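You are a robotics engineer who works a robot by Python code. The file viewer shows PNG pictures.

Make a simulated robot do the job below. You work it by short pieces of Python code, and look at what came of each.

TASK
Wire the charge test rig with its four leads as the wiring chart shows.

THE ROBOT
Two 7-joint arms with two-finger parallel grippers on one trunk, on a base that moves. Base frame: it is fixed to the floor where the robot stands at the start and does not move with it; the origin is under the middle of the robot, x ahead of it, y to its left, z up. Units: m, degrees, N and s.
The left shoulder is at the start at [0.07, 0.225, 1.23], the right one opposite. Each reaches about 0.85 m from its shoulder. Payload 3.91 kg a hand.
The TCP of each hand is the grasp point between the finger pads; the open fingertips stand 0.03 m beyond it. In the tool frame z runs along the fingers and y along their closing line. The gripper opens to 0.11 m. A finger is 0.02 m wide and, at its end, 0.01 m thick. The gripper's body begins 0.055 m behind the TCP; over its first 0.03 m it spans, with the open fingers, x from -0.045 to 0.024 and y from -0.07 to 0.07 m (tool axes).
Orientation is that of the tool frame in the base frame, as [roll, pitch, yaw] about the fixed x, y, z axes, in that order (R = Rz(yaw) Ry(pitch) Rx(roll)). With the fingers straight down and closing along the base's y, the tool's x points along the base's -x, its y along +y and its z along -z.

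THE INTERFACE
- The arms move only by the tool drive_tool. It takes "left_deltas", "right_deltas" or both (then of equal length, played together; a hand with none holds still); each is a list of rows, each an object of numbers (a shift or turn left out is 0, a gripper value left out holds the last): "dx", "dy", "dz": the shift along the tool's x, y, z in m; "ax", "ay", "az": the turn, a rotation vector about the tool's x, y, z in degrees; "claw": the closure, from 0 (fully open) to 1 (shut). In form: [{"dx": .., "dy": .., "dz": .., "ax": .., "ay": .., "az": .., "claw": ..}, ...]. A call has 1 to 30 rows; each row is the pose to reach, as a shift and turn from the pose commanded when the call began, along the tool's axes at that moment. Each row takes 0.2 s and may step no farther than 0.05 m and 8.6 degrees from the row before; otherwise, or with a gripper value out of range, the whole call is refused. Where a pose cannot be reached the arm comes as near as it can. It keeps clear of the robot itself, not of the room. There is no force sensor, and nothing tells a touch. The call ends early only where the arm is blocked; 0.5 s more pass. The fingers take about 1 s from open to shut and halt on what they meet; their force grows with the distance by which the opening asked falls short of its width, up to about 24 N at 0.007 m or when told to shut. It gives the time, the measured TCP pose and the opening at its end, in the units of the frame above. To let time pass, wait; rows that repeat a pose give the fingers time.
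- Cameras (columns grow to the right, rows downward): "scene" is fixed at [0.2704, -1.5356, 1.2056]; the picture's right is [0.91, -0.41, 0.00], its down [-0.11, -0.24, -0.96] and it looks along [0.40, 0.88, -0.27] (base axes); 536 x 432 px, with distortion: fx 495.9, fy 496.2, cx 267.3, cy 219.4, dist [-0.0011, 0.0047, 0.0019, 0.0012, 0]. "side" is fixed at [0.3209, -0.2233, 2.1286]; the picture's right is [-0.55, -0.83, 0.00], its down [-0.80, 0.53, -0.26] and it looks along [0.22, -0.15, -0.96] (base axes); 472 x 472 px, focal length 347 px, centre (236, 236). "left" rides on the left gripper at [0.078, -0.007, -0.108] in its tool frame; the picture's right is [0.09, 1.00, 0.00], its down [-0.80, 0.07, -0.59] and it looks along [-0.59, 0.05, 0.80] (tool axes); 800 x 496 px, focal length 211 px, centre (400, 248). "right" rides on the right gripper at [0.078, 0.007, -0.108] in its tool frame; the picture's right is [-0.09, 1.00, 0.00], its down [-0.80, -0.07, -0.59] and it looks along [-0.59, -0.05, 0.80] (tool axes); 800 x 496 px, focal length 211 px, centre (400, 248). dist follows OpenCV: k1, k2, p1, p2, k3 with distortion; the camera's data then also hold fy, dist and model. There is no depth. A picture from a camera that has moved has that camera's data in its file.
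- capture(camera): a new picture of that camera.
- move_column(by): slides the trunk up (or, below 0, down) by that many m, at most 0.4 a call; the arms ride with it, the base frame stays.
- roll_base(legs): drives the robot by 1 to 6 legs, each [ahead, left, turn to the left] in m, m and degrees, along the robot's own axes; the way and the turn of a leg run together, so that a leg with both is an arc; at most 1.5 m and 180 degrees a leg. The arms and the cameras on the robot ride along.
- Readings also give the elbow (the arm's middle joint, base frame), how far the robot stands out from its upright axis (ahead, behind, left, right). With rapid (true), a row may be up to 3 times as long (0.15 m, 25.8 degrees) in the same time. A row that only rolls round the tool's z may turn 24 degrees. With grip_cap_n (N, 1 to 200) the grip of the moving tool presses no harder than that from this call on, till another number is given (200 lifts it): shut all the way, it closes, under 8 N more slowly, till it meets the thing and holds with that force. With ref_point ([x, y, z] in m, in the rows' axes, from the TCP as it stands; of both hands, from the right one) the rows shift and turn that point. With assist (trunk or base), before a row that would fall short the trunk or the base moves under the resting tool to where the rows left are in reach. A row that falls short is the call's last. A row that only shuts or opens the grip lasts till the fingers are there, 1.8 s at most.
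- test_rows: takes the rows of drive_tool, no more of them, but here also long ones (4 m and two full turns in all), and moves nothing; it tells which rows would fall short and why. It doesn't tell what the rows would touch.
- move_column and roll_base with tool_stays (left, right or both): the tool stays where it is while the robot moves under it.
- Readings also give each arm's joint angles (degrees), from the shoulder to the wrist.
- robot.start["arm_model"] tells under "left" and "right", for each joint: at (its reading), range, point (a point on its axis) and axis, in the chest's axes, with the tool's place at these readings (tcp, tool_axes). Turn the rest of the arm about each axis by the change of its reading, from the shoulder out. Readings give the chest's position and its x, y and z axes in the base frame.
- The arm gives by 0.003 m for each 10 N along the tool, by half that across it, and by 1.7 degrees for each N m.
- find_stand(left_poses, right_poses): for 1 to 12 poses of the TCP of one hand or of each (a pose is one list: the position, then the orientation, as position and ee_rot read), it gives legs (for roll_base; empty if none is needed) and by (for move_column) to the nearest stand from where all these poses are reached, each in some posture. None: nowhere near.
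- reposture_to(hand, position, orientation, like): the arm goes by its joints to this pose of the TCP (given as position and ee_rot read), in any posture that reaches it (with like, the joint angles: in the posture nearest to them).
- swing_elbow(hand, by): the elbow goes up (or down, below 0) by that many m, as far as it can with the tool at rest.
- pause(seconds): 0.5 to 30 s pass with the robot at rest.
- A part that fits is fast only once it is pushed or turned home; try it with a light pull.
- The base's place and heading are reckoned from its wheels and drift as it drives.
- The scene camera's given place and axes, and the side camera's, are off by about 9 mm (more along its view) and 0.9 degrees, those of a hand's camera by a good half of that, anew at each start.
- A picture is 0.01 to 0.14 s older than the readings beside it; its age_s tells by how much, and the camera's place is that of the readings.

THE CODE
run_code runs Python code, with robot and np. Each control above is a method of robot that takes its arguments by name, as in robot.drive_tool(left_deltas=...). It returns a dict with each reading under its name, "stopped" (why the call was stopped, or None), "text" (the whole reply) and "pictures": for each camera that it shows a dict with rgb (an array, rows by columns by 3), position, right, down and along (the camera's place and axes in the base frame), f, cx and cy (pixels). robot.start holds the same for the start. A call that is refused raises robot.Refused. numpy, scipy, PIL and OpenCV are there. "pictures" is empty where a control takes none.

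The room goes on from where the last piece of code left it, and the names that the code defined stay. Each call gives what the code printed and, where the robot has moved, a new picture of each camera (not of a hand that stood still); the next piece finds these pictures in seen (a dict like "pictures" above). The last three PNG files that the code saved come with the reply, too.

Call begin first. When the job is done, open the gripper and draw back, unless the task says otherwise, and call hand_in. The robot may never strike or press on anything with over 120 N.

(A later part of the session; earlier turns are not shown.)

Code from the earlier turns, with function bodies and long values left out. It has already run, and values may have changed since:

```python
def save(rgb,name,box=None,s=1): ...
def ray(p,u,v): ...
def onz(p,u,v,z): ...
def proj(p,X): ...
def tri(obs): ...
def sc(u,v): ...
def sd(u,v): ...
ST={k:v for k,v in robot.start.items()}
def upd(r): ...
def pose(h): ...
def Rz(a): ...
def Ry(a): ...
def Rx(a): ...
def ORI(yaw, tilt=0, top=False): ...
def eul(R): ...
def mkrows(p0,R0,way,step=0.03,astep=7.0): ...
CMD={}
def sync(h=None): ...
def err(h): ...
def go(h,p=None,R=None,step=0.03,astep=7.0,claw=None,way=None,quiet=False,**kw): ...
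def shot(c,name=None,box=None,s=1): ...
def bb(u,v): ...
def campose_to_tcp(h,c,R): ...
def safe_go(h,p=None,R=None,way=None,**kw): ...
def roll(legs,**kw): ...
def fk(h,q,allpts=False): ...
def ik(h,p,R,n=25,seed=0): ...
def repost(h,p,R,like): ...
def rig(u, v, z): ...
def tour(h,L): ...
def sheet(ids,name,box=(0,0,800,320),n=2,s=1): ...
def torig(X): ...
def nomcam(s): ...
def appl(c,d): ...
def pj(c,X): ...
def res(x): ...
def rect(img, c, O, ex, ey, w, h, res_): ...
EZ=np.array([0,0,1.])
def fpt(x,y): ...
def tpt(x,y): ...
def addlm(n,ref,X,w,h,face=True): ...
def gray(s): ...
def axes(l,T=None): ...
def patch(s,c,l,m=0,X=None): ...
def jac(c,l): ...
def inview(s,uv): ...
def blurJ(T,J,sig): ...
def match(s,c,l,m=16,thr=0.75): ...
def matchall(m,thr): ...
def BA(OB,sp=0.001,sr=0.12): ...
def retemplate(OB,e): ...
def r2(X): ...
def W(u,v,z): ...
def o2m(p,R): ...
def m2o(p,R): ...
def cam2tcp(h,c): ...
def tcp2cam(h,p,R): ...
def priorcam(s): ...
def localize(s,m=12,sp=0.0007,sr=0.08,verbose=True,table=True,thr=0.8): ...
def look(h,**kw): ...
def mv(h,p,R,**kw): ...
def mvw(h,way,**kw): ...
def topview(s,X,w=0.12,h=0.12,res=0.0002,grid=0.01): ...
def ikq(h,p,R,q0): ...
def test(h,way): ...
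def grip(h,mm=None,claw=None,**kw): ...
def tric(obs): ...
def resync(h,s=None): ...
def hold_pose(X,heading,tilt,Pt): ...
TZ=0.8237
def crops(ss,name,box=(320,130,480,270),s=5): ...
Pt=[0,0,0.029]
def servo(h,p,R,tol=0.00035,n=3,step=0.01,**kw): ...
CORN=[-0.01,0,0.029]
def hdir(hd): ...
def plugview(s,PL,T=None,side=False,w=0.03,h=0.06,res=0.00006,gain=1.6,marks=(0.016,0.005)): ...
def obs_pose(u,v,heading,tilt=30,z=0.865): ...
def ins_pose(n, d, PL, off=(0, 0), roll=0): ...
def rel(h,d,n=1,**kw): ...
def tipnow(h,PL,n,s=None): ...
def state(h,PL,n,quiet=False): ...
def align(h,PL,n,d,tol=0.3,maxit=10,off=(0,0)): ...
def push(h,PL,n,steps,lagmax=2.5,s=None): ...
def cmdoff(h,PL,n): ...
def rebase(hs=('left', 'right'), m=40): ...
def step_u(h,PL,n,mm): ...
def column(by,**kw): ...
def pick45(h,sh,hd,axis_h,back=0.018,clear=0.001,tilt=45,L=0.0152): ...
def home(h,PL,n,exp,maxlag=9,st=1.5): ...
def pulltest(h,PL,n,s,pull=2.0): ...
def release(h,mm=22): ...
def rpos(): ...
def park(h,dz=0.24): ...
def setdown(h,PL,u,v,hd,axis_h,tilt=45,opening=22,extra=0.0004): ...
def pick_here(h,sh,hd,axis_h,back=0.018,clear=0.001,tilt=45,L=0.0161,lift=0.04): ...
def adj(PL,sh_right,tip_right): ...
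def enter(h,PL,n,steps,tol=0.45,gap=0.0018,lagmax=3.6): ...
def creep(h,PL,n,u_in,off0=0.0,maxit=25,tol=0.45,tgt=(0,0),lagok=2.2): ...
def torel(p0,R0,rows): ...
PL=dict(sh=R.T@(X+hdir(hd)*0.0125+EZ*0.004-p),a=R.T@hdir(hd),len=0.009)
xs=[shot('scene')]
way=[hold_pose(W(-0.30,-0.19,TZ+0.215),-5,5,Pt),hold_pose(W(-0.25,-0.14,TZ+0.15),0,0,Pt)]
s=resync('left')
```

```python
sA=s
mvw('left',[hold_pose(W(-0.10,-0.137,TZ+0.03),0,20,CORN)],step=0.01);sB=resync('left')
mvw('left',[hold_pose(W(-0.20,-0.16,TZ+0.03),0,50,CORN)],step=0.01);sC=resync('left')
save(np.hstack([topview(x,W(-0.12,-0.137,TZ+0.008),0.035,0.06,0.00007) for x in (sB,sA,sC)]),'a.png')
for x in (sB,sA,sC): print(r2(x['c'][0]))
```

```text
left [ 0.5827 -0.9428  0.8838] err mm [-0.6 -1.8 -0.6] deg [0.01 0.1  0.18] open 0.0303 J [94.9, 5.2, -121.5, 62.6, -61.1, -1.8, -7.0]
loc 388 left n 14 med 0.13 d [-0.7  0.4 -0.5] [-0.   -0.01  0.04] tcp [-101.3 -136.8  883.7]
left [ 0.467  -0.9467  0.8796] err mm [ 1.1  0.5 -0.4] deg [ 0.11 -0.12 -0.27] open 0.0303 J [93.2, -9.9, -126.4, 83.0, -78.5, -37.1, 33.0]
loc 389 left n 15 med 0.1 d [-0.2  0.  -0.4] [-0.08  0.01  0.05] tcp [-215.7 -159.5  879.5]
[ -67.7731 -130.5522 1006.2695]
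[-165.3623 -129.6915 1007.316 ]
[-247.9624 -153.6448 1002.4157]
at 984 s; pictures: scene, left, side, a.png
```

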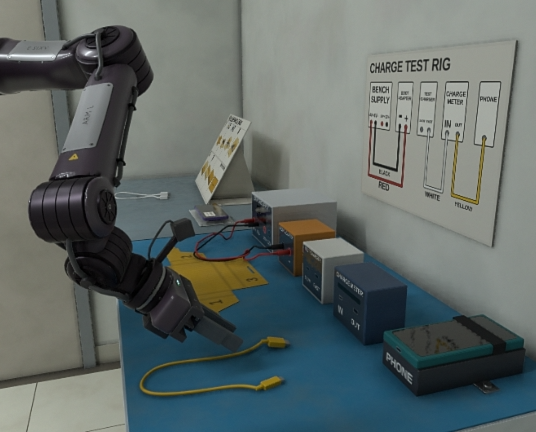

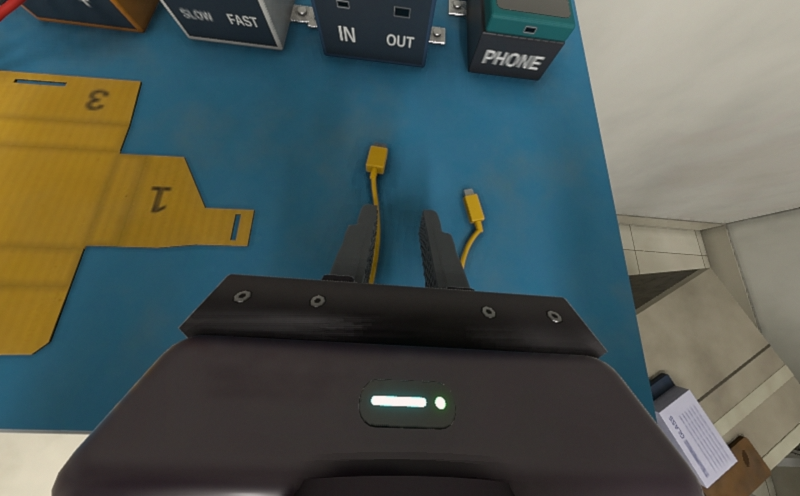

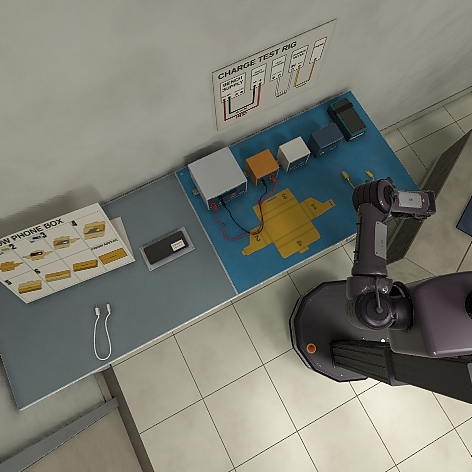

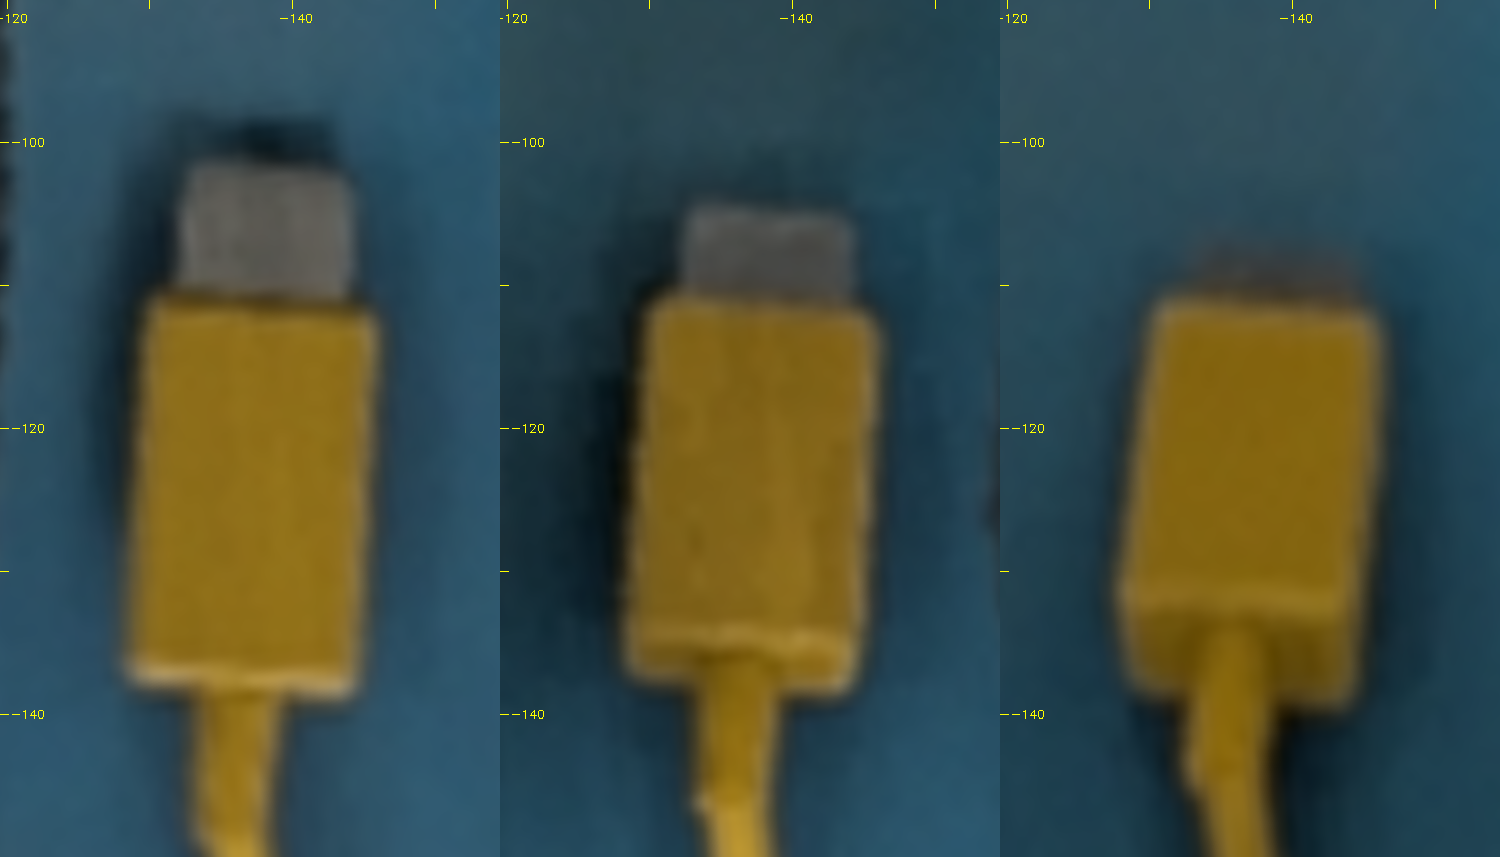

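```python
def pickp(h,S,hd,pitch,L,back=0.018,below=0.005,tilt=45,lift=0.04,opening=None):
    # S: point on plug axis at the shoulder; pitch>0: nose down
    pr=np.radians(pitch);a=hdir(hd)*np.cos(pr)-EZ*np.sin(pr);up=hdir(hd)*np.sin(pr)+EZ*np.cos(pr)
    X=S-a*back-up*below;X[2]=max(X[2],TZ+0.001);print('corner',r2(X))
    mvw(h,[hold_pose(X+EZ*0.025,hd,tilt-pitch,CORN)],step=0.012)
    s=servo(h,*hold_pose(X+EZ*0.008,hd,tilt-pitch,CORN),n=1)
    s0=servo(h,*hold_pose(X,hd,tilt-pitch,CORN),n=2,tol=0.0007)
    grip(h,claw=1.0);upd(robot.pause(seconds=0.5));sa=look(h);p,R=sa['T'];CMD[h]=m2o(p,R)
    PL=dict(sh=R.T@(S-p),a=R.T@a,len=L);print(PL)
    PL['sh'][1]=0;PL['a'][1]=0;PL['a']/=np.linalg.norm(PL['a'])
    mv(h,p+EZ*lift,R,step=0.012);sb=look(h);print('open',ST[h+'_opening'])
    return PL,s0,sa,sb
PL,s0,sa,sb=pickp('left',W(-0.11225,-0.138,TZ+0.0041),-3.7,12,0.0098)
save(np.hstack([plugview(x,PL,marks=(0.0098,0.008)) for x in (s0,sa,sb)]),'a.png')
x=shot('scene');save(x['rgb'],'b.png',box=(220,260,340,360),s=8)
```

```text
corner [-130.8589 -136.8211  826.6517]
left [ 0.5483 -0.9357  0.8824] err mm [ 2.3 -0.8  1. ] deg [-0.14 -0.28  0.02] open 0.0303 J [97.7, 6.0, -124.9, 79.8, -59.6, -20.2, 3.9]
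 servo 390 n 10 err uvz [1.63 0.2  1.03] [-0.01 -0.35  0.13]
 servo 391 n 5 err uvz [-1.03 -0.14 -0.63] [-0.18  0.26  0.1 ]
 servo 392 n 5 err uvz [-0.8  -0.12 -0.6 ] [ 0.12 -0.25  0.07]
grip left 15.2 None
loc 393 left n 5 med 0.06 d [-1.2  0.3 -1.1] [ 0.01 -0.03  0.02] tcp [-139.  -136.6  856.2]
{'sh': array([ 0.0069, -0.0002,  0.0385]), 'a': array([0.705 , 0.0019, 0.7092]), 'len': 0.0098}
left [ 0.5469 -0.9354  0.8956] err mm [ 1.7 -0.3 -0.6] deg [ 0.04  0.06 -0.02] open 0.0152 J [99.5, 6.4, -124.3, 81.2, -60.8, -19.0, 4.4]
loc 394 left n 16 med 0.1 d [-0.6  0.4 -0.6] [-0.01  0.02 -0.01] tcp [-137.9 -136.1  896.3]
open 0.0152
at 990 s; pictures: scene, left, side, a.png, b.png
```

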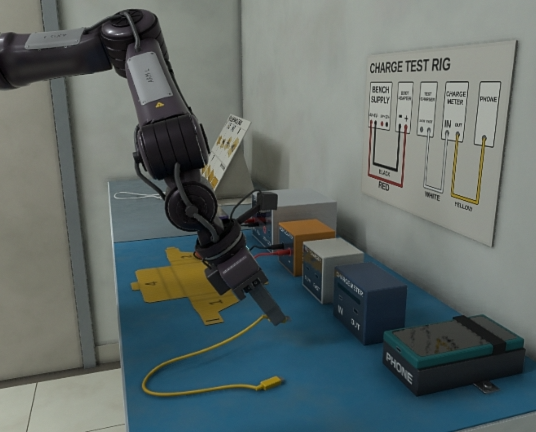

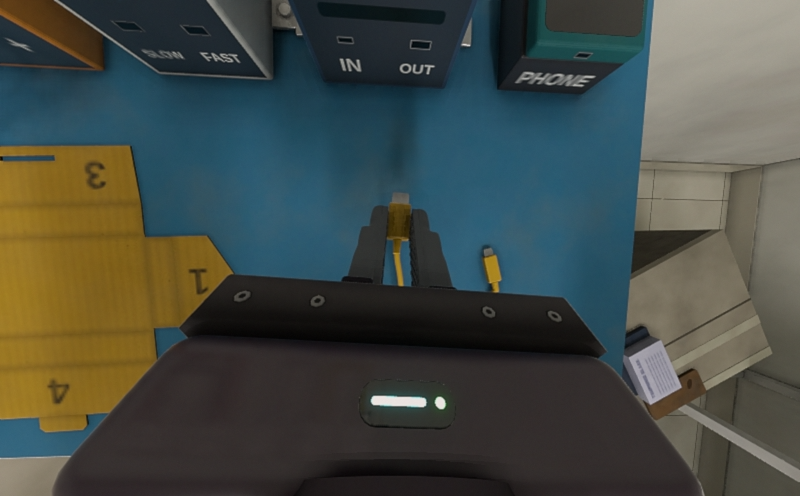

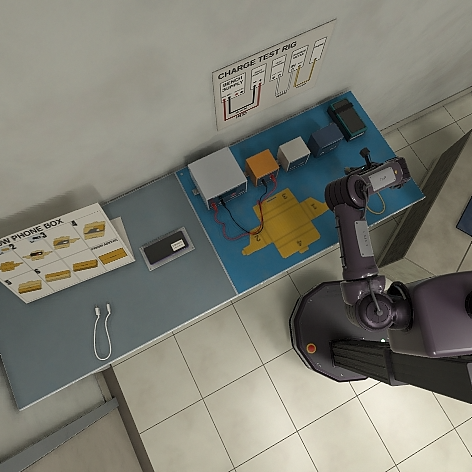

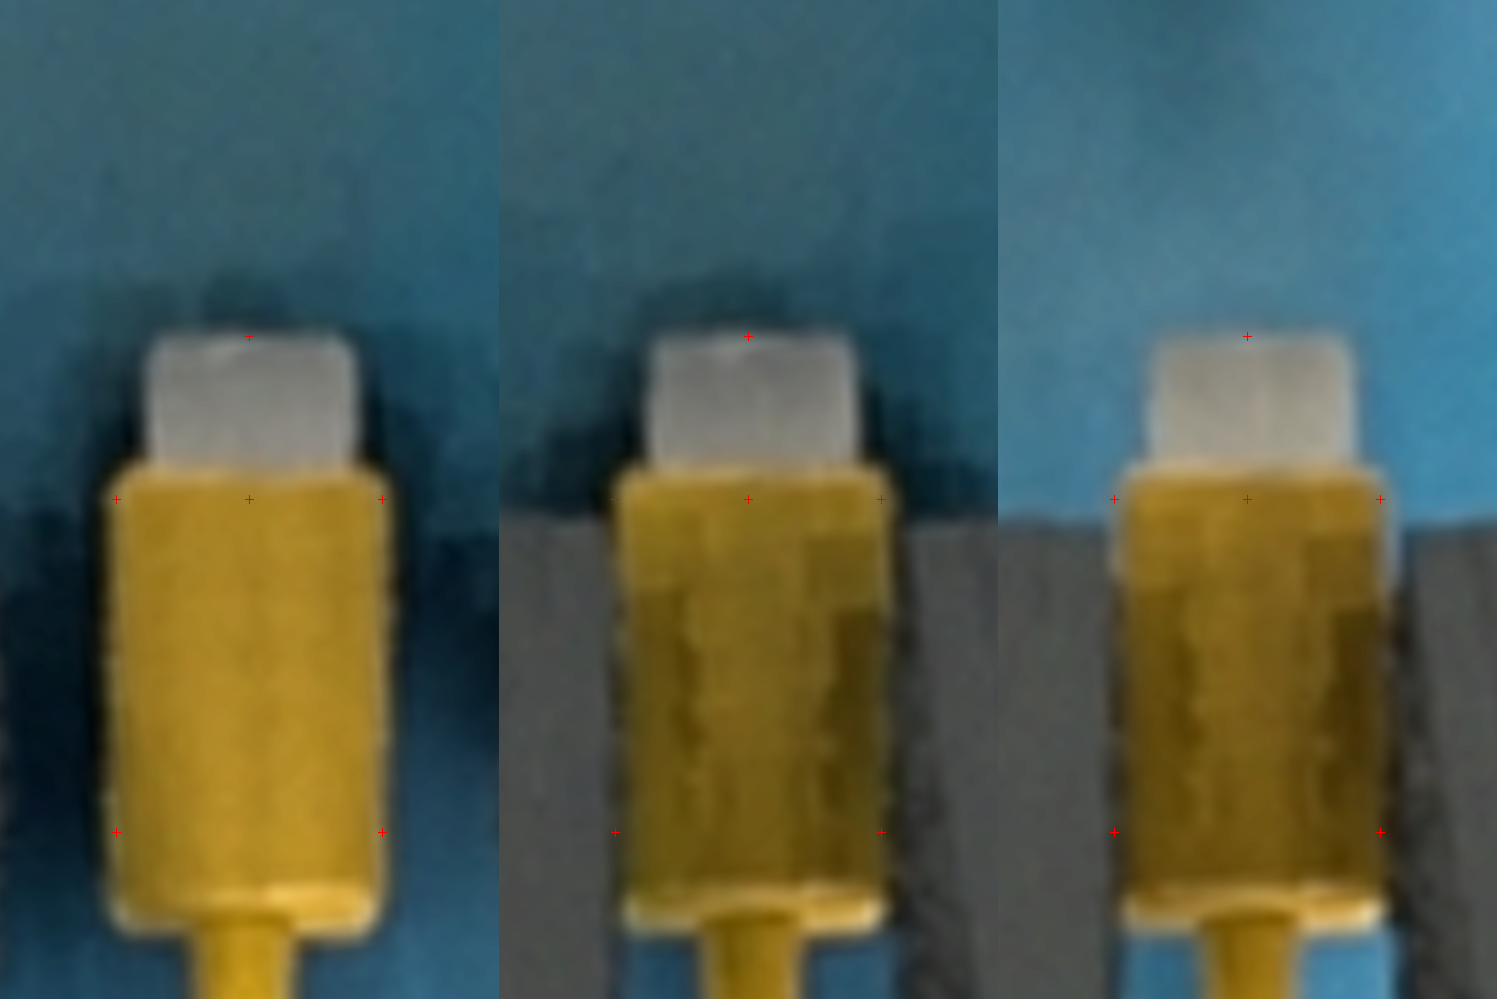

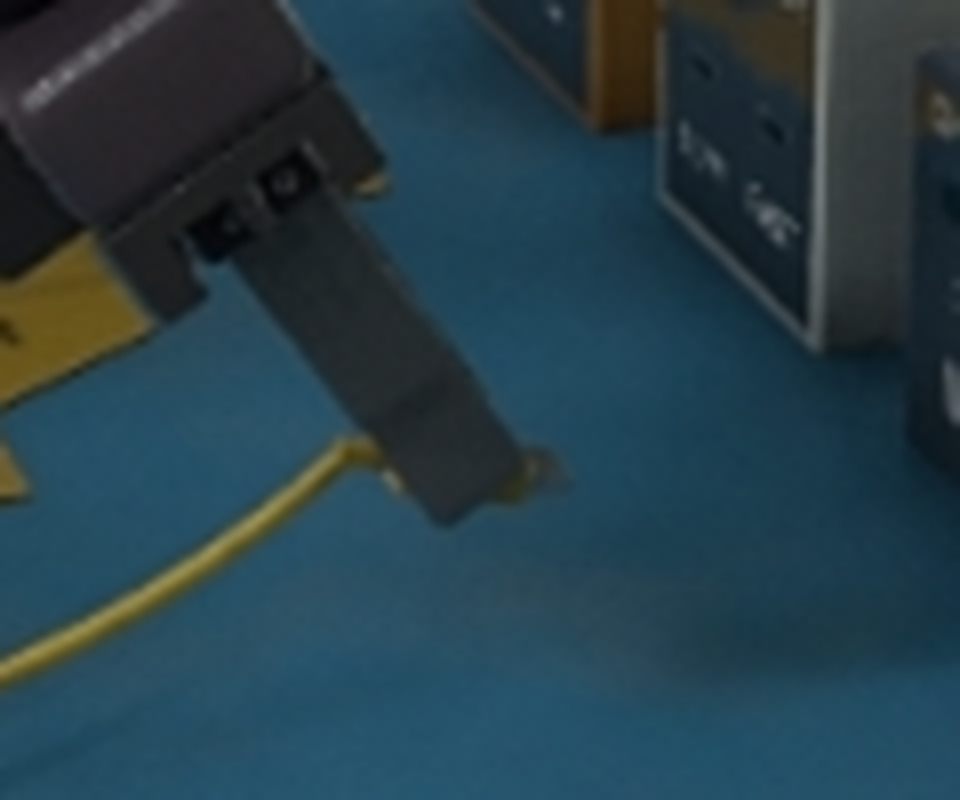

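```python
adj(PL,0.25,0.25)
print(test('left',[m2o(*ins_pose('OUT',0.04,PL)),m2o(*ins_pose('OUT',-0.02,PL))]))
mvw('left',[ins_pose('OUT',0.04,PL)],step=0.01);resync('left')
go('left',*m2o(*ins_pose('OUT',PL['len']+0.007,PL)),step=0.01,quiet=True);upd(robot.pause(seconds=0.5))
s=align('left',PL,'OUT',PL['len']+0.0025,tol=0.35,maxit=8)
print(cmdoff('left',PL,'OUT'),ST['left_joint angles'])
save(plugview(s,PL,marks=(0.0098,0.008),gain=2.0),'a.png')
x=shot('scene');save(x['rgb'],'b.png',box=(300,265,390,335),s=10)
```

```text
every row is in reach
left [ 0.6106 -0.9601  0.8905] err mm [ 0.9 -2.2  0.4] deg [-0.37 -0.08 -0.38] open 0.0152 J [94.1, 1.0, -127.0, 66.3, -57.2, -27.5, 1.1]
loc 396 left n 18 med 0.09 d [-0.7 -0.5  0.2] [-0.1  -0.06  0.05] tcp [ -70.6 -151.2  890.5]
  id 397 n 14 shoulder u, tip v z [-16.49   1.05  -0.61] yaw,pitch,roll [ 0.14 -0.03  0.32] open 15.2
  id 398 n 12 shoulder u, tip v z [-12.74   0.54  -0.27] yaw,pitch,roll [ 0.15 -0.04  0.35] open 15.2
  id 399 n 11 shoulder u, tip v z [-12.8    0.51  -0.25] yaw,pitch,roll [ 0.14 -0.03  0.33] open 15.2
  id 400 n 11 shoulder u, tip v z [-13.02  -0.62   0.82] yaw,pitch,roll [ 0.14 -0.05  0.33] open 15.2
  id 401 n 10 shoulder u, tip v z [-11.71  -0.11  -0.18] yaw,pitch,roll [ 0.14 -0.01  0.33] open 15.2
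[-11.87  -1.25   0.34] [90.6, 0.9, -125.1, 58.4, -55.2, -27.1, -5.9]
at 999 s; pictures: scene, left, side, a.png, b.png
```

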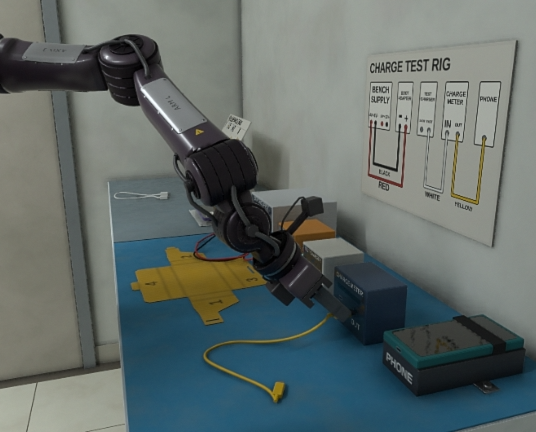

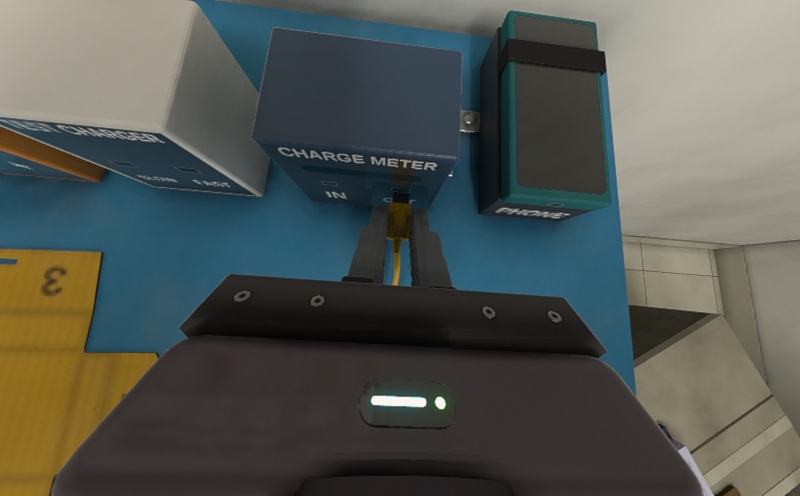

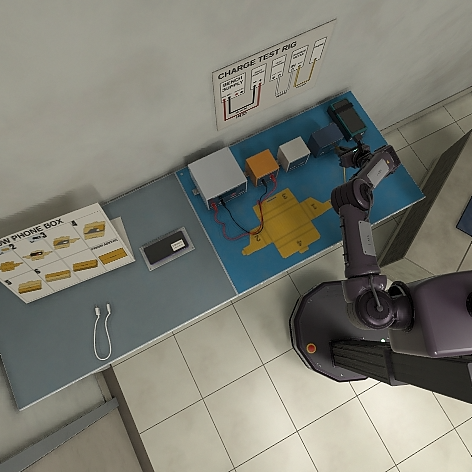

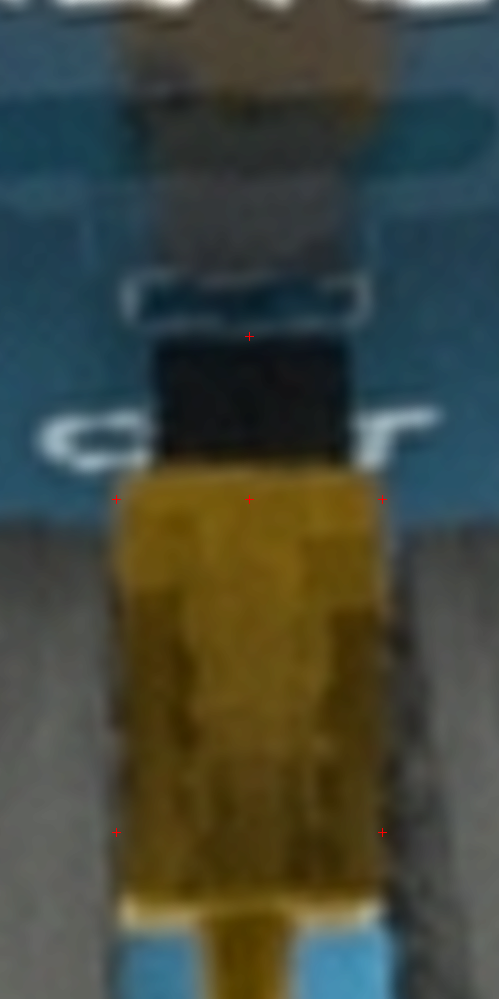

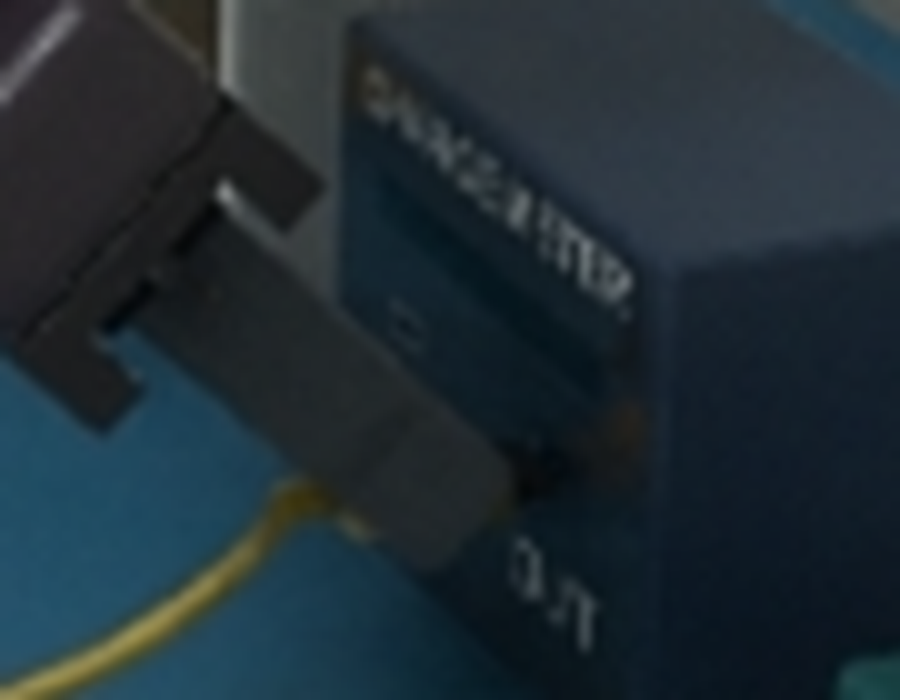

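```python
adj(PL,0.1,0.2)
off0=cmdoff('left',PL,'OUT')[0]-s['e'][0]
out,ok=creep('left',PL,'OUT',-6.5,off0=off0,maxit=12)
print(cmdoff('left',PL,'OUT'))
save(np.hstack([plugview(x,PL,marks=(0.0098,0.008),gain=2.0) for x in (out[len(out)//2],out[-1])]),'a.png')
```

```text
id 403 n 10 shoulder u, tip v z [-11.71  -0.31  -0.18] yaw,pitch,roll [-0.45 -0.01  0.34] open 15.2
      lag -0.0 -> step 1.5 [0.25 0.15]
  id 404 n 10 shoulder u, tip v z [-10.46   0.08  -0.04] yaw,pitch,roll [-0.45  0.02  0.3 ] open 15.2
      lag 0.24 -> step 1.5 [-0.  0.]
  id 405 n 9 shoulder u, tip v z [-8.82  0.43  0.32] yaw,pitch,roll [-0.45  0.02  0.34] open 15.1
      lag 0.1 -> step 1.5 [-0.34 -0.25]
  id 406 n 8 shoulder u, tip v z [-8.11  0.26  0.39] yaw,pitch,roll [-0.38 -0.07  0.37] open 15.1
      lag 0.9 -> step 1.5 [-0.21 -0.31]
  id 407 n 8 shoulder u, tip v z [-7.32 -0.24  0.46] yaw,pitch,roll [-0.4  -0.16  0.37] open 15.1
      lag 1.6 -> step 0.5 [ 0.19 -0.37]
  id 408 n 8 shoulder u, tip v z [-6.84 -0.36  0.32] yaw,pitch,roll [-0.42 -0.07  0.39] open 15.1
      lag 1.63 -> step 1.5 [ 0.28 -0.26]
  id 409 n 8 shoulder u, tip v z [-6.77 -0.35  0.26] yaw,pitch,roll [-0.54 -0.14  0.35] open 15.2
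      lag 3.05 -> step -1.15 [ 0.28 -0.21]
  id 410 n 8 shoulder u, tip v z [-6.81 -0.38  0.38] yaw,pitch,roll [-0.6   0.16  0.23] open 15.1
      lag 1.95 -> step 1.5 [ 0.31 -0.3 ]
  id 411 n 8 shoulder u, tip v z [-6.   -0.24  0.3 ] yaw,pitch,roll [-0.64  0.04  0.3 ] open 15.1
entered
[-3.52 -0.59 -1.23]
at 1006 s; pictures: scene, left, side, a.png
```

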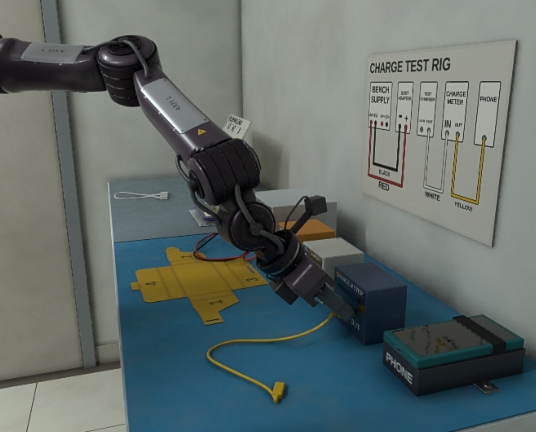

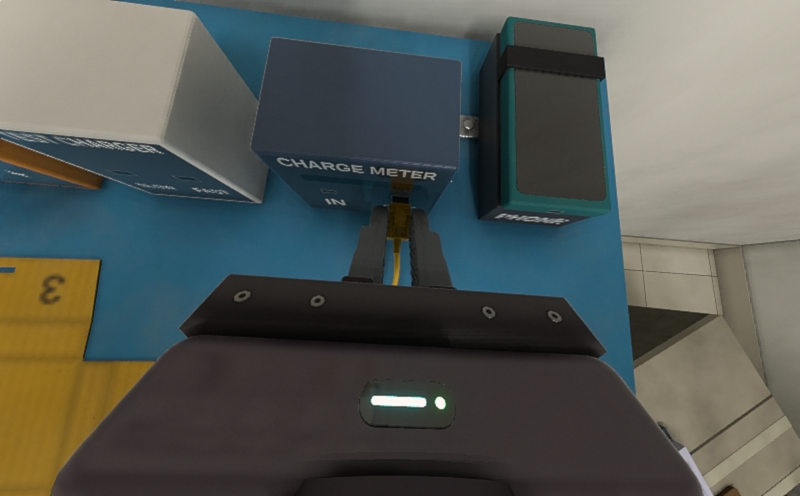

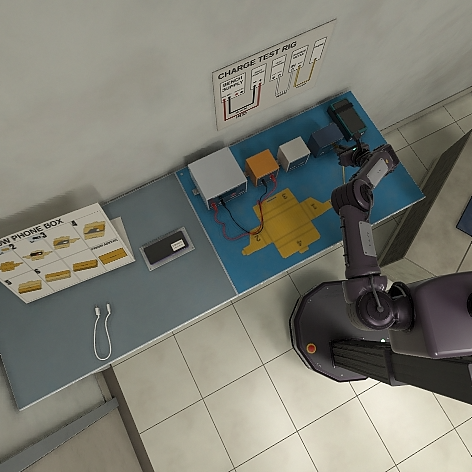

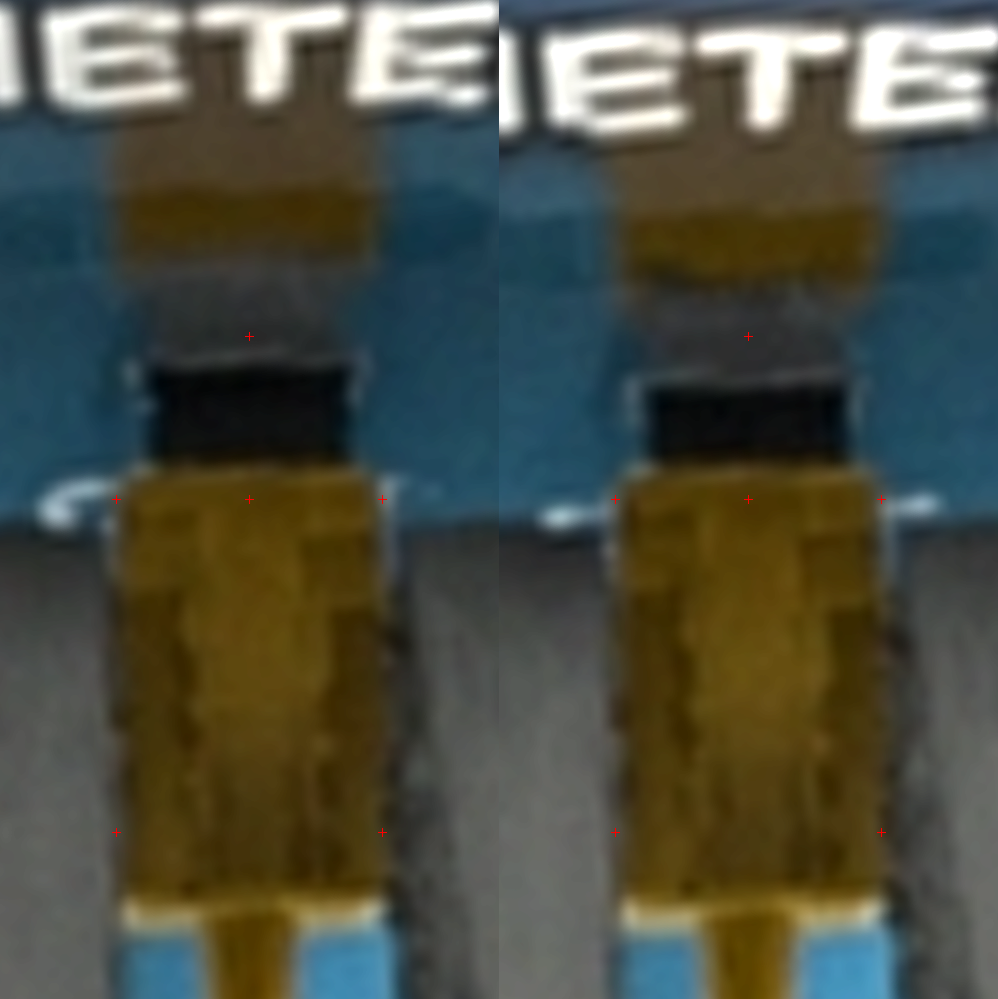

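```python
def home2(h,PL,n,exp,tz=0.0,tv=0.0,maxlag=8.5,st=1.3,ff=0.45,maxit=16):
    s=state(h,PL,n,quiet=True);out=[s];still=0;mvd=st
    for k in range(maxit):
        u=s['e'][0];dz=np.clip((tz-s['e'][2])*0.6,-0.5,0.5)+ff*np.clip(st-mvd,-2,2);dv=np.clip((tv-s['e'][1])*0.5,-0.3,0.3)
        r=rel(h,np.array([st,dv,dz])/1000,step=0.003);upd(robot.pause(seconds=0.5));s=state(h,PL,n);out.append(s)
        c=cmdoff(h,PL,n);lag=c[0]-s['e'][0];mvd=s['e'][0]-u;print('      cmd',c,'lag',round(lag,2))
        still=still+1 if mvd<0.2 else 0
        if s['e'][0]>exp-0.9 and still>=1 and lag>4: print('hard stop');return out,True
        if lag>maxlag or s['e'][0]>exp+1.8 or r['stopped']: print('lag/overrun limit');return out,False
    return out,False
rel('left',(0,0,0.001),step=0.002)
out,ok=home2('left',PL,'OUT',0.0,tz=0.3,tv=-0.1,maxlag=7.5)
save(np.hstack([plugview(x,PL,marks=(0.0098,0.008),gain=2.0) for x in (out[len(out)//2],out[-1])]),'a.png')
```

```text
id 413 n 7 shoulder u, tip v z [-5.78 -0.29  0.48] yaw,pitch,roll [-0.59 -0.17  0.31] open 15.1
      cmd [-2.22 -0.52 -0.22] lag 3.56
  id 414 n 7 shoulder u, tip v z [-5.27 -0.3   0.43] yaw,pitch,roll [-0.66 -0.27  0.32] open 15.1
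      cmd [-0.92 -0.43  0.16] lag 4.35
  id 415 n 7 shoulder u, tip v z [-4.6  -0.26  0.27] yaw,pitch,roll [-0.61 -0.51  0.41] open 15.1
      cmd [ 0.38 -0.33  0.44] lag 4.98
  id 416 n 7 shoulder u, tip v z [-4.51 -0.28  0.32] yaw,pitch,roll [-0.62 -0.56  0.41] open 15.1
      cmd [ 1.68 -0.25  0.74] lag 6.19
  id 417 n 7 shoulder u, tip v z [-2.25 -0.23  0.34] yaw,pitch,roll [-0.7  -0.66  0.33] open 15.1
      cmd [ 2.98 -0.17  1.27] lag 5.23
  id 418 n 7 shoulder u, tip v z [-1.48 -0.23  0.34] yaw,pitch,roll [-0.68 -0.67  0.35] open 15.1
      cmd [ 4.28 -0.1   0.82] lag 5.76
  id 419 n 6 shoulder u, tip v z [-0.33 -0.2   0.24] yaw,pitch,roll [-0.6  -0.71  0.42] open 15.1
      cmd [ 5.58 -0.04  1.03] lag 5.91
  id 420 n 6 shoulder u, tip v z [-0.26 -0.19  0.18] yaw,pitch,roll [-0.59 -0.76  0.47] open 15.1
      cmd [6.88 0.01 1.13] lag 7.14
hard stop
at 1014 s; pictures: scene, left, side, a.png
```

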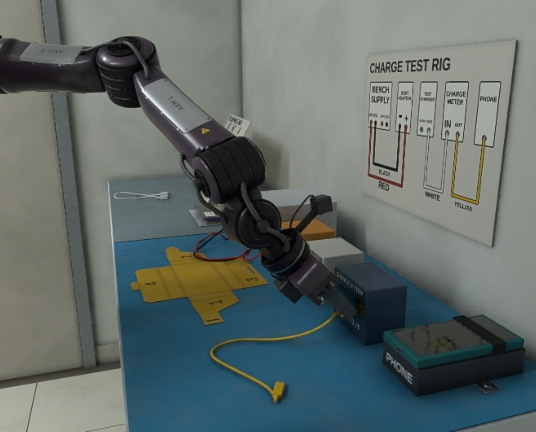

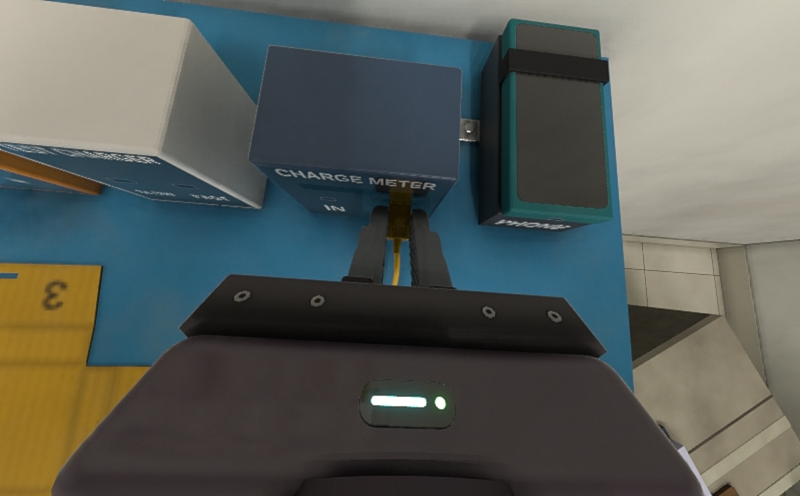

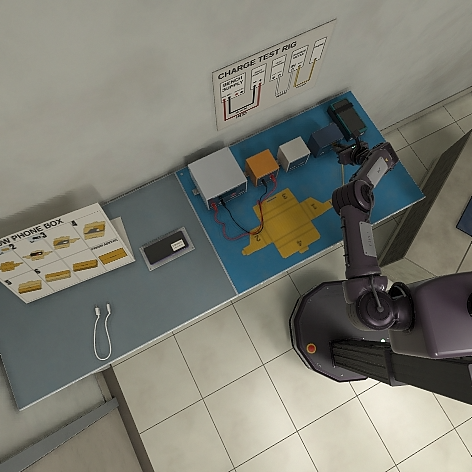

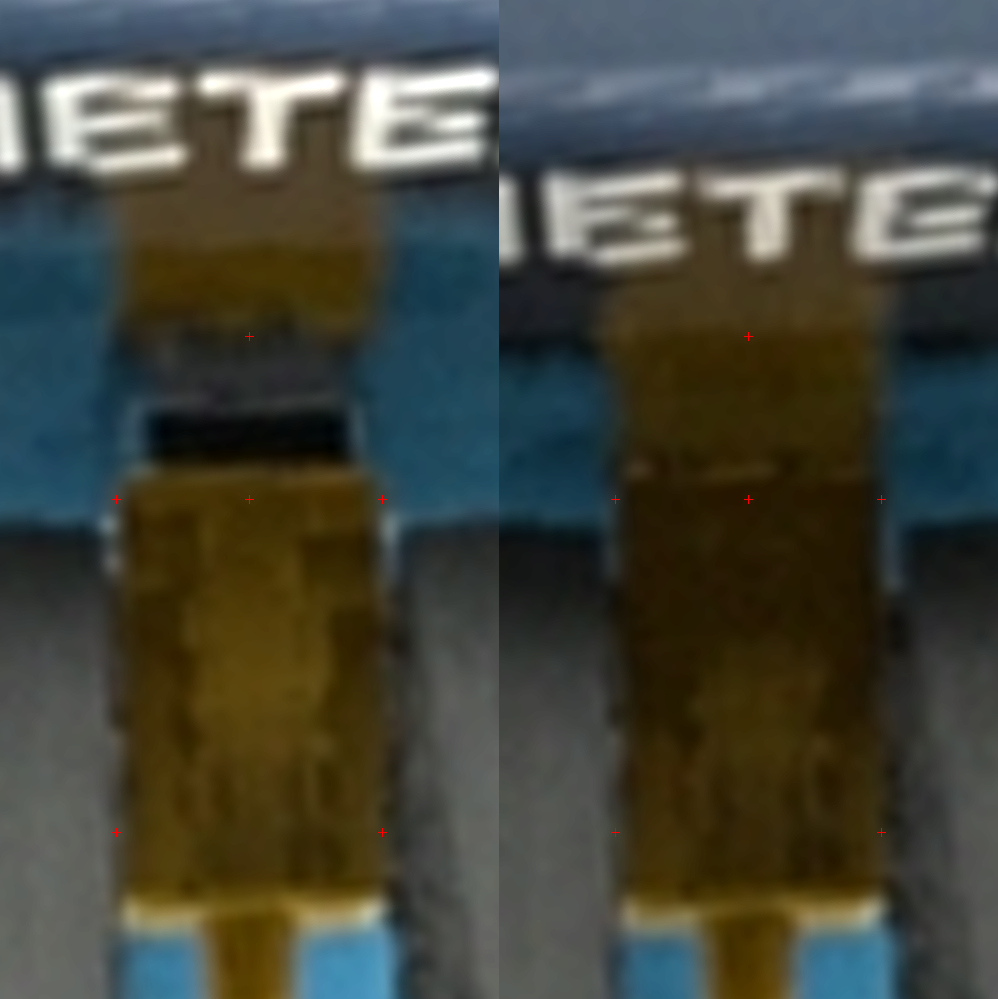

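```python
def finish(h,PL,n,opening,z0=0.3,extra=1.2):
    rel(h,(extra/1000,0,0.0004),step=0.002);upd(robot.pause(seconds=0.5));s=state(h,PL,n)
    c=cmdoff(h,PL,n);rel(h,((s['e'][0]+0.5-c[0])/1000,0,(z0-c[2])/1000),step=0.002);upd(robot.pause(seconds=0.5));s=state(h,PL,n)
    m=pulltest(h,PL,n,s)
    if m<-0.6: print('NOT HELD');return None
    return release(h,opening)
s=finish('left',PL,'OUT',27)
mvw('left',[hold_pose(W(-0.20,-0.20,TZ+0.07),0,35,Pt)],step=0.015);s=resync('left')
save(topview(s,W(-0.13,-0.2,TZ+0.003),0.24,0.26,0.00025),'a.png')
```

```text
id 421 n 6 shoulder u, tip v z [-0.27 -0.19  0.16] yaw,pitch,roll [-0.65 -0.92  0.5 ] open 15.1
  id 422 n 8 shoulder u, tip v z [-0.27 -0.2   0.31] yaw,pitch,roll [-0.64 -0.09  0.17] open 15.1
  id 423 n 8 shoulder u, tip v z [-0.26 -0.19  0.3 ] yaw,pitch,roll [-0.69  0.01  0.1 ] open 15.1
     cmd [-0.27  0.01  0.3 ]
  id 424 n 8 shoulder u, tip v z [-0.31 -0.19  0.43] yaw,pitch,roll [-0.71  0.25  0.02] open 15.1
     cmd [-2.27  0.01  0.3 ]
  id 425 n 8 shoulder u, tip v z [-0.27 -0.15  0.31] yaw,pitch,roll [-0.71  0.06  0.07] open 15.1
     cmd [0.23 0.01 0.3 ]
moved under pull -0.04 final 0.0
grip left 26.9 None
loc 426 left n 8 med 0.07 d [-0.4  0.2 -0.7] [-0.05 -0.05  0.02] tcp [ -31.9 -148.2  890. ]
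left [ 0.6383 -0.9603  0.9295] err mm [ 0.5 -0.1 -0.5] deg [-0.06  0.   -0.1 ] open 0.0269 J [94.9, 3.4, -122.0, 62.9, -59.2, -26.8, -5.4]
loc 427 left n 10 med 0.12 d [-0.2  0.2 -0.2] [0.01 0.05 0.01] tcp [ -43.4 -148.1  929.8]
left [ 0.4608 -0.9874  0.9181] err mm [ 1.5 -0.7  0.6] deg [-0.18 -0.08 -0.04] open 0.0269 J [96.4, -6.6, -115.6, 77.1, -75.6, -21.8, 17.9]
loc 428 left n 9 med 0.13 d [-0.3  0.7 -0.3] [-0.   -0.01 -0.02] tcp [-216.3 -199.9  918.6]
at 1025 s; pictures: scene, left, side, a.png
```

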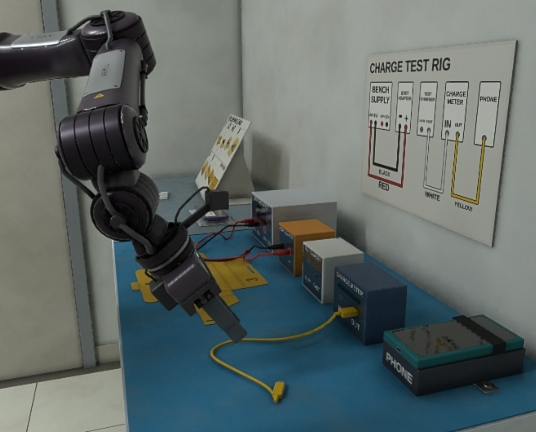

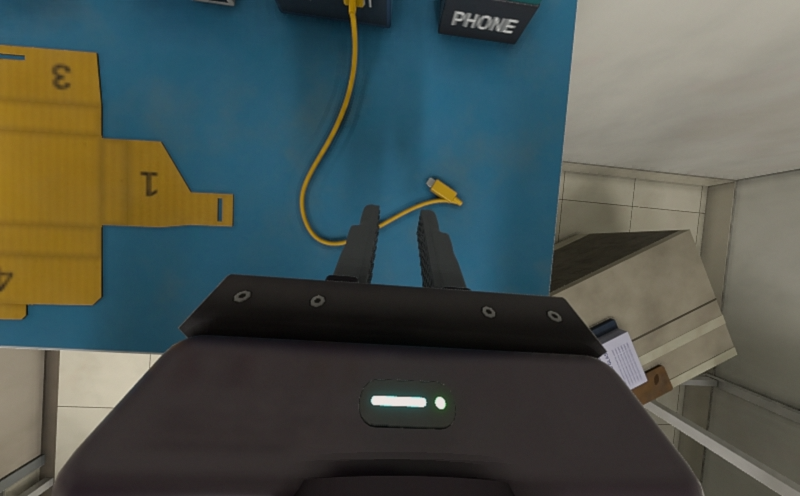

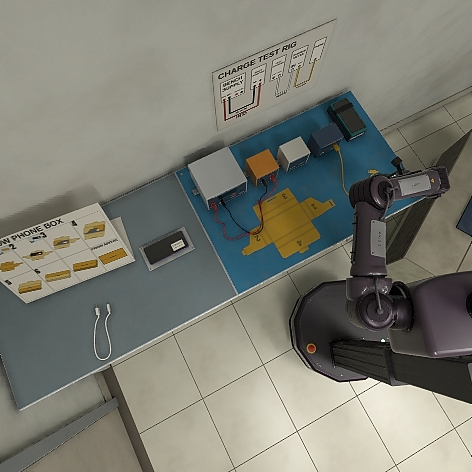

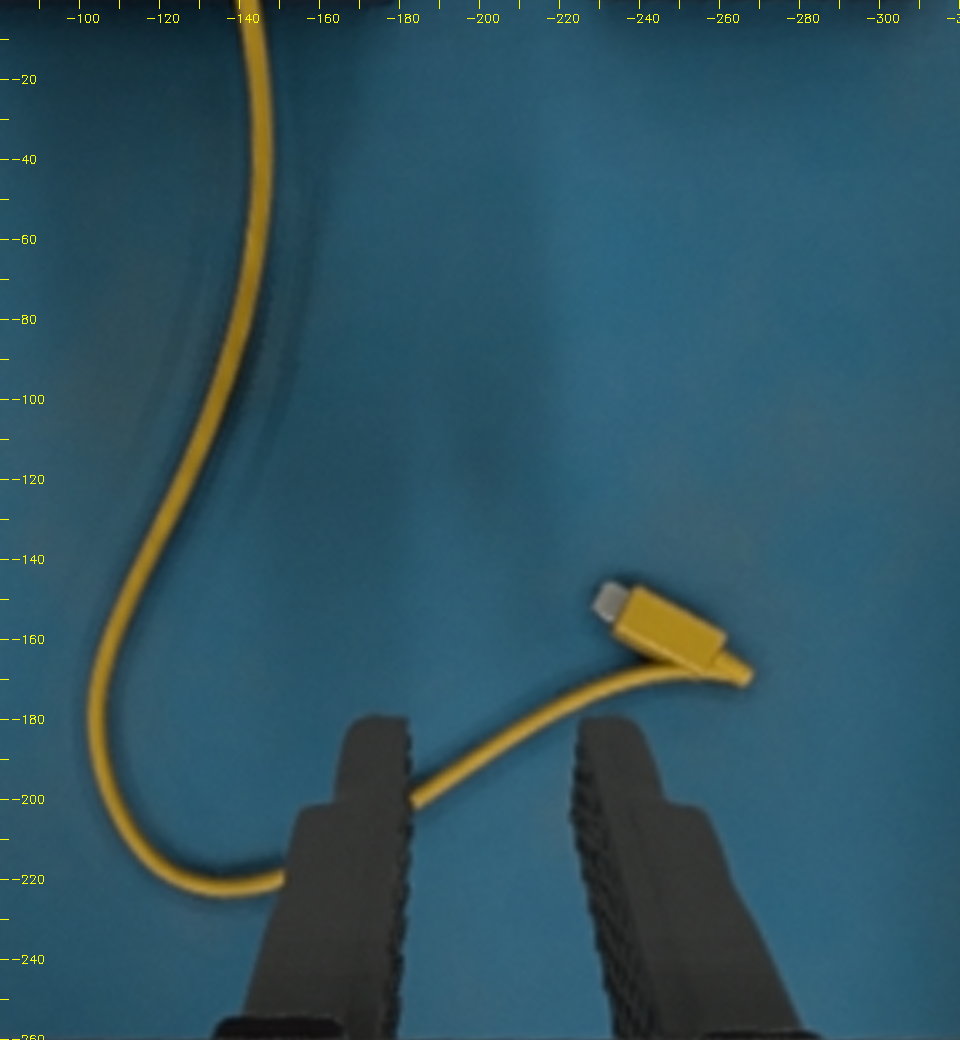

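```python
grip('left',22)
X=W(-0.199,-0.185,TZ)
way=[hold_pose(X+EZ*0.03,-58,0,Pt),hold_pose(X+EZ*0.001,-58,0,Pt),hold_pose(W(-0.285,-0.19,TZ+0.002),-25,0,Pt)]
print(test('left',[m2o(*w) for w in way]))
mvw('left',way[:1],step=0.015);s=servo('left',*hold_pose(X+EZ*0.012,-58,0,Pt),n=1)
save(topview(s,X+EZ*0.002,0.12,0.12,0.00015),'a.png')
```

```text
grip left 21.9 None
every row is in reach
left [ 0.4782 -0.9754  0.8808] err mm [-0.7 -1.  -1.9] deg [ 0.37  0.16 -0.12] open 0.0219 J [96.3, -4.5, -124.6, 58.5, -62.2, 23.2, -59.1]
 servo 429 n 1 err uvz [ 0.36 -0.15 -0.7 ] [0.27 0.22 0.05]
at 1029 s; pictures: scene, left, side, a.png
```

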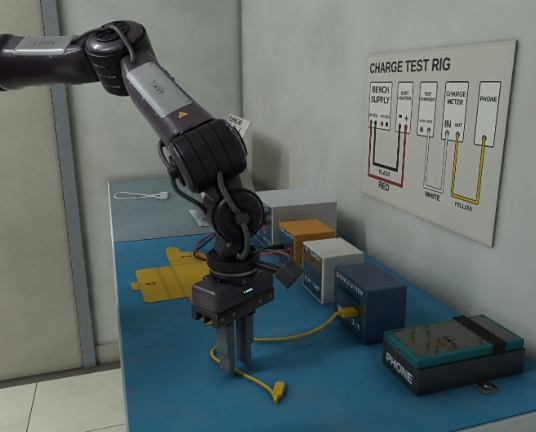

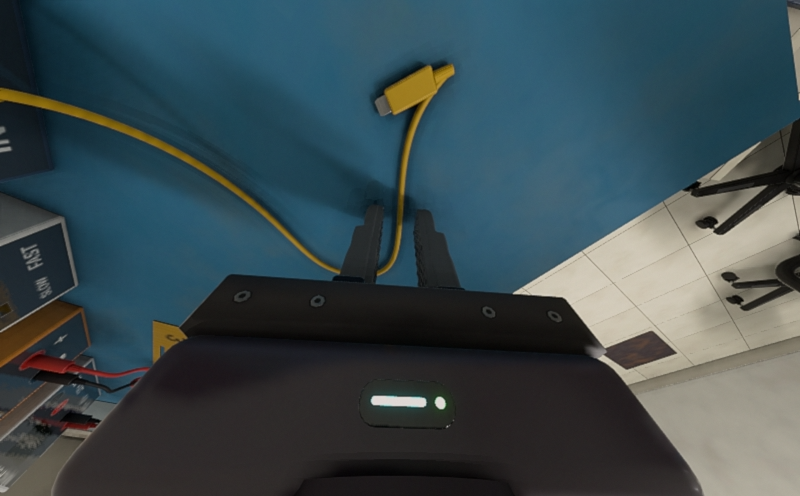

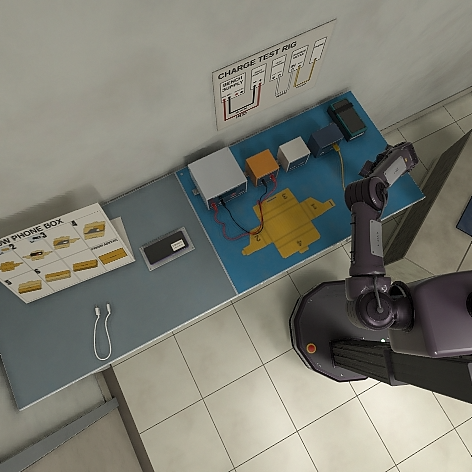

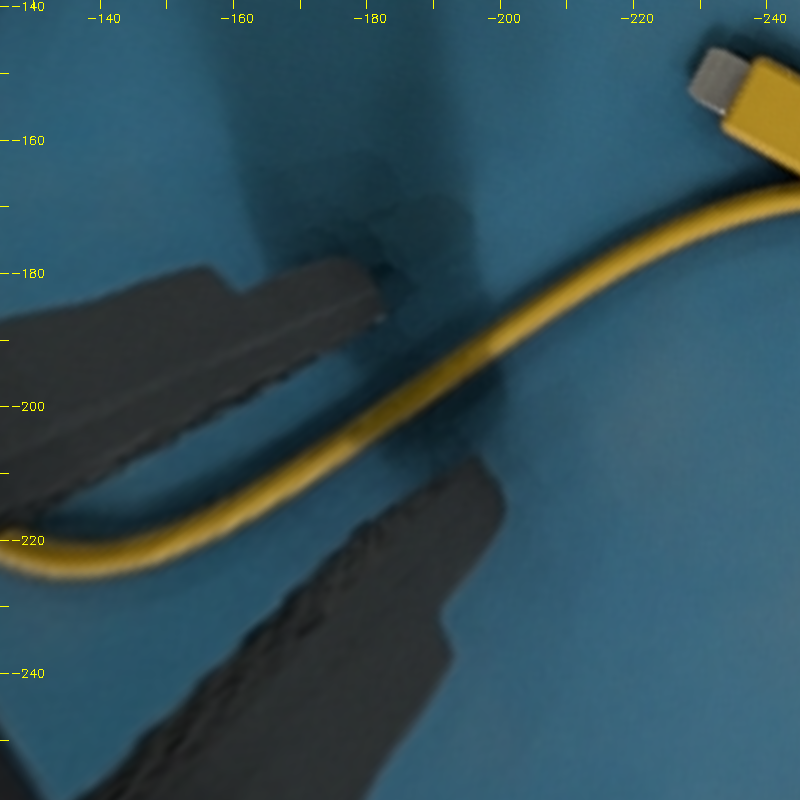

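```python
s=servo('left',*hold_pose(X+EZ*0.001,-58,0,Pt),n=1)
grip('left',claw=1.0)
mvw('left',[hold_pose(W(-0.235,-0.165,TZ+0.003),-55,0,Pt)],step=0.005);s1=look('left')
save(topview(s1,W(-0.19,-0.22,TZ+0.003),0.16,0.16,0.0002),'a.png')
```

```text
servo 430 n 0 err uvz [-0.9  -0.54 -1.55] [ 0.18 -0.34 -0.44]
grip left 2.7 None
left [ 0.4468 -0.9495  0.8566] err mm [ 0.6 -0.1  0.9] deg [-0.18  0.13  0.08] open 0.0027 J [94.5, 1.2, -121.8, 70.6, -60.8, 14.2, -50.9]
loc 431 left n 0 med 9.0 d [0. 0. 0.] [0. 0. 0.] tcp [-234.8 -165.3  856.6]
at 1033 s; pictures: scene, left, side, a.png
```

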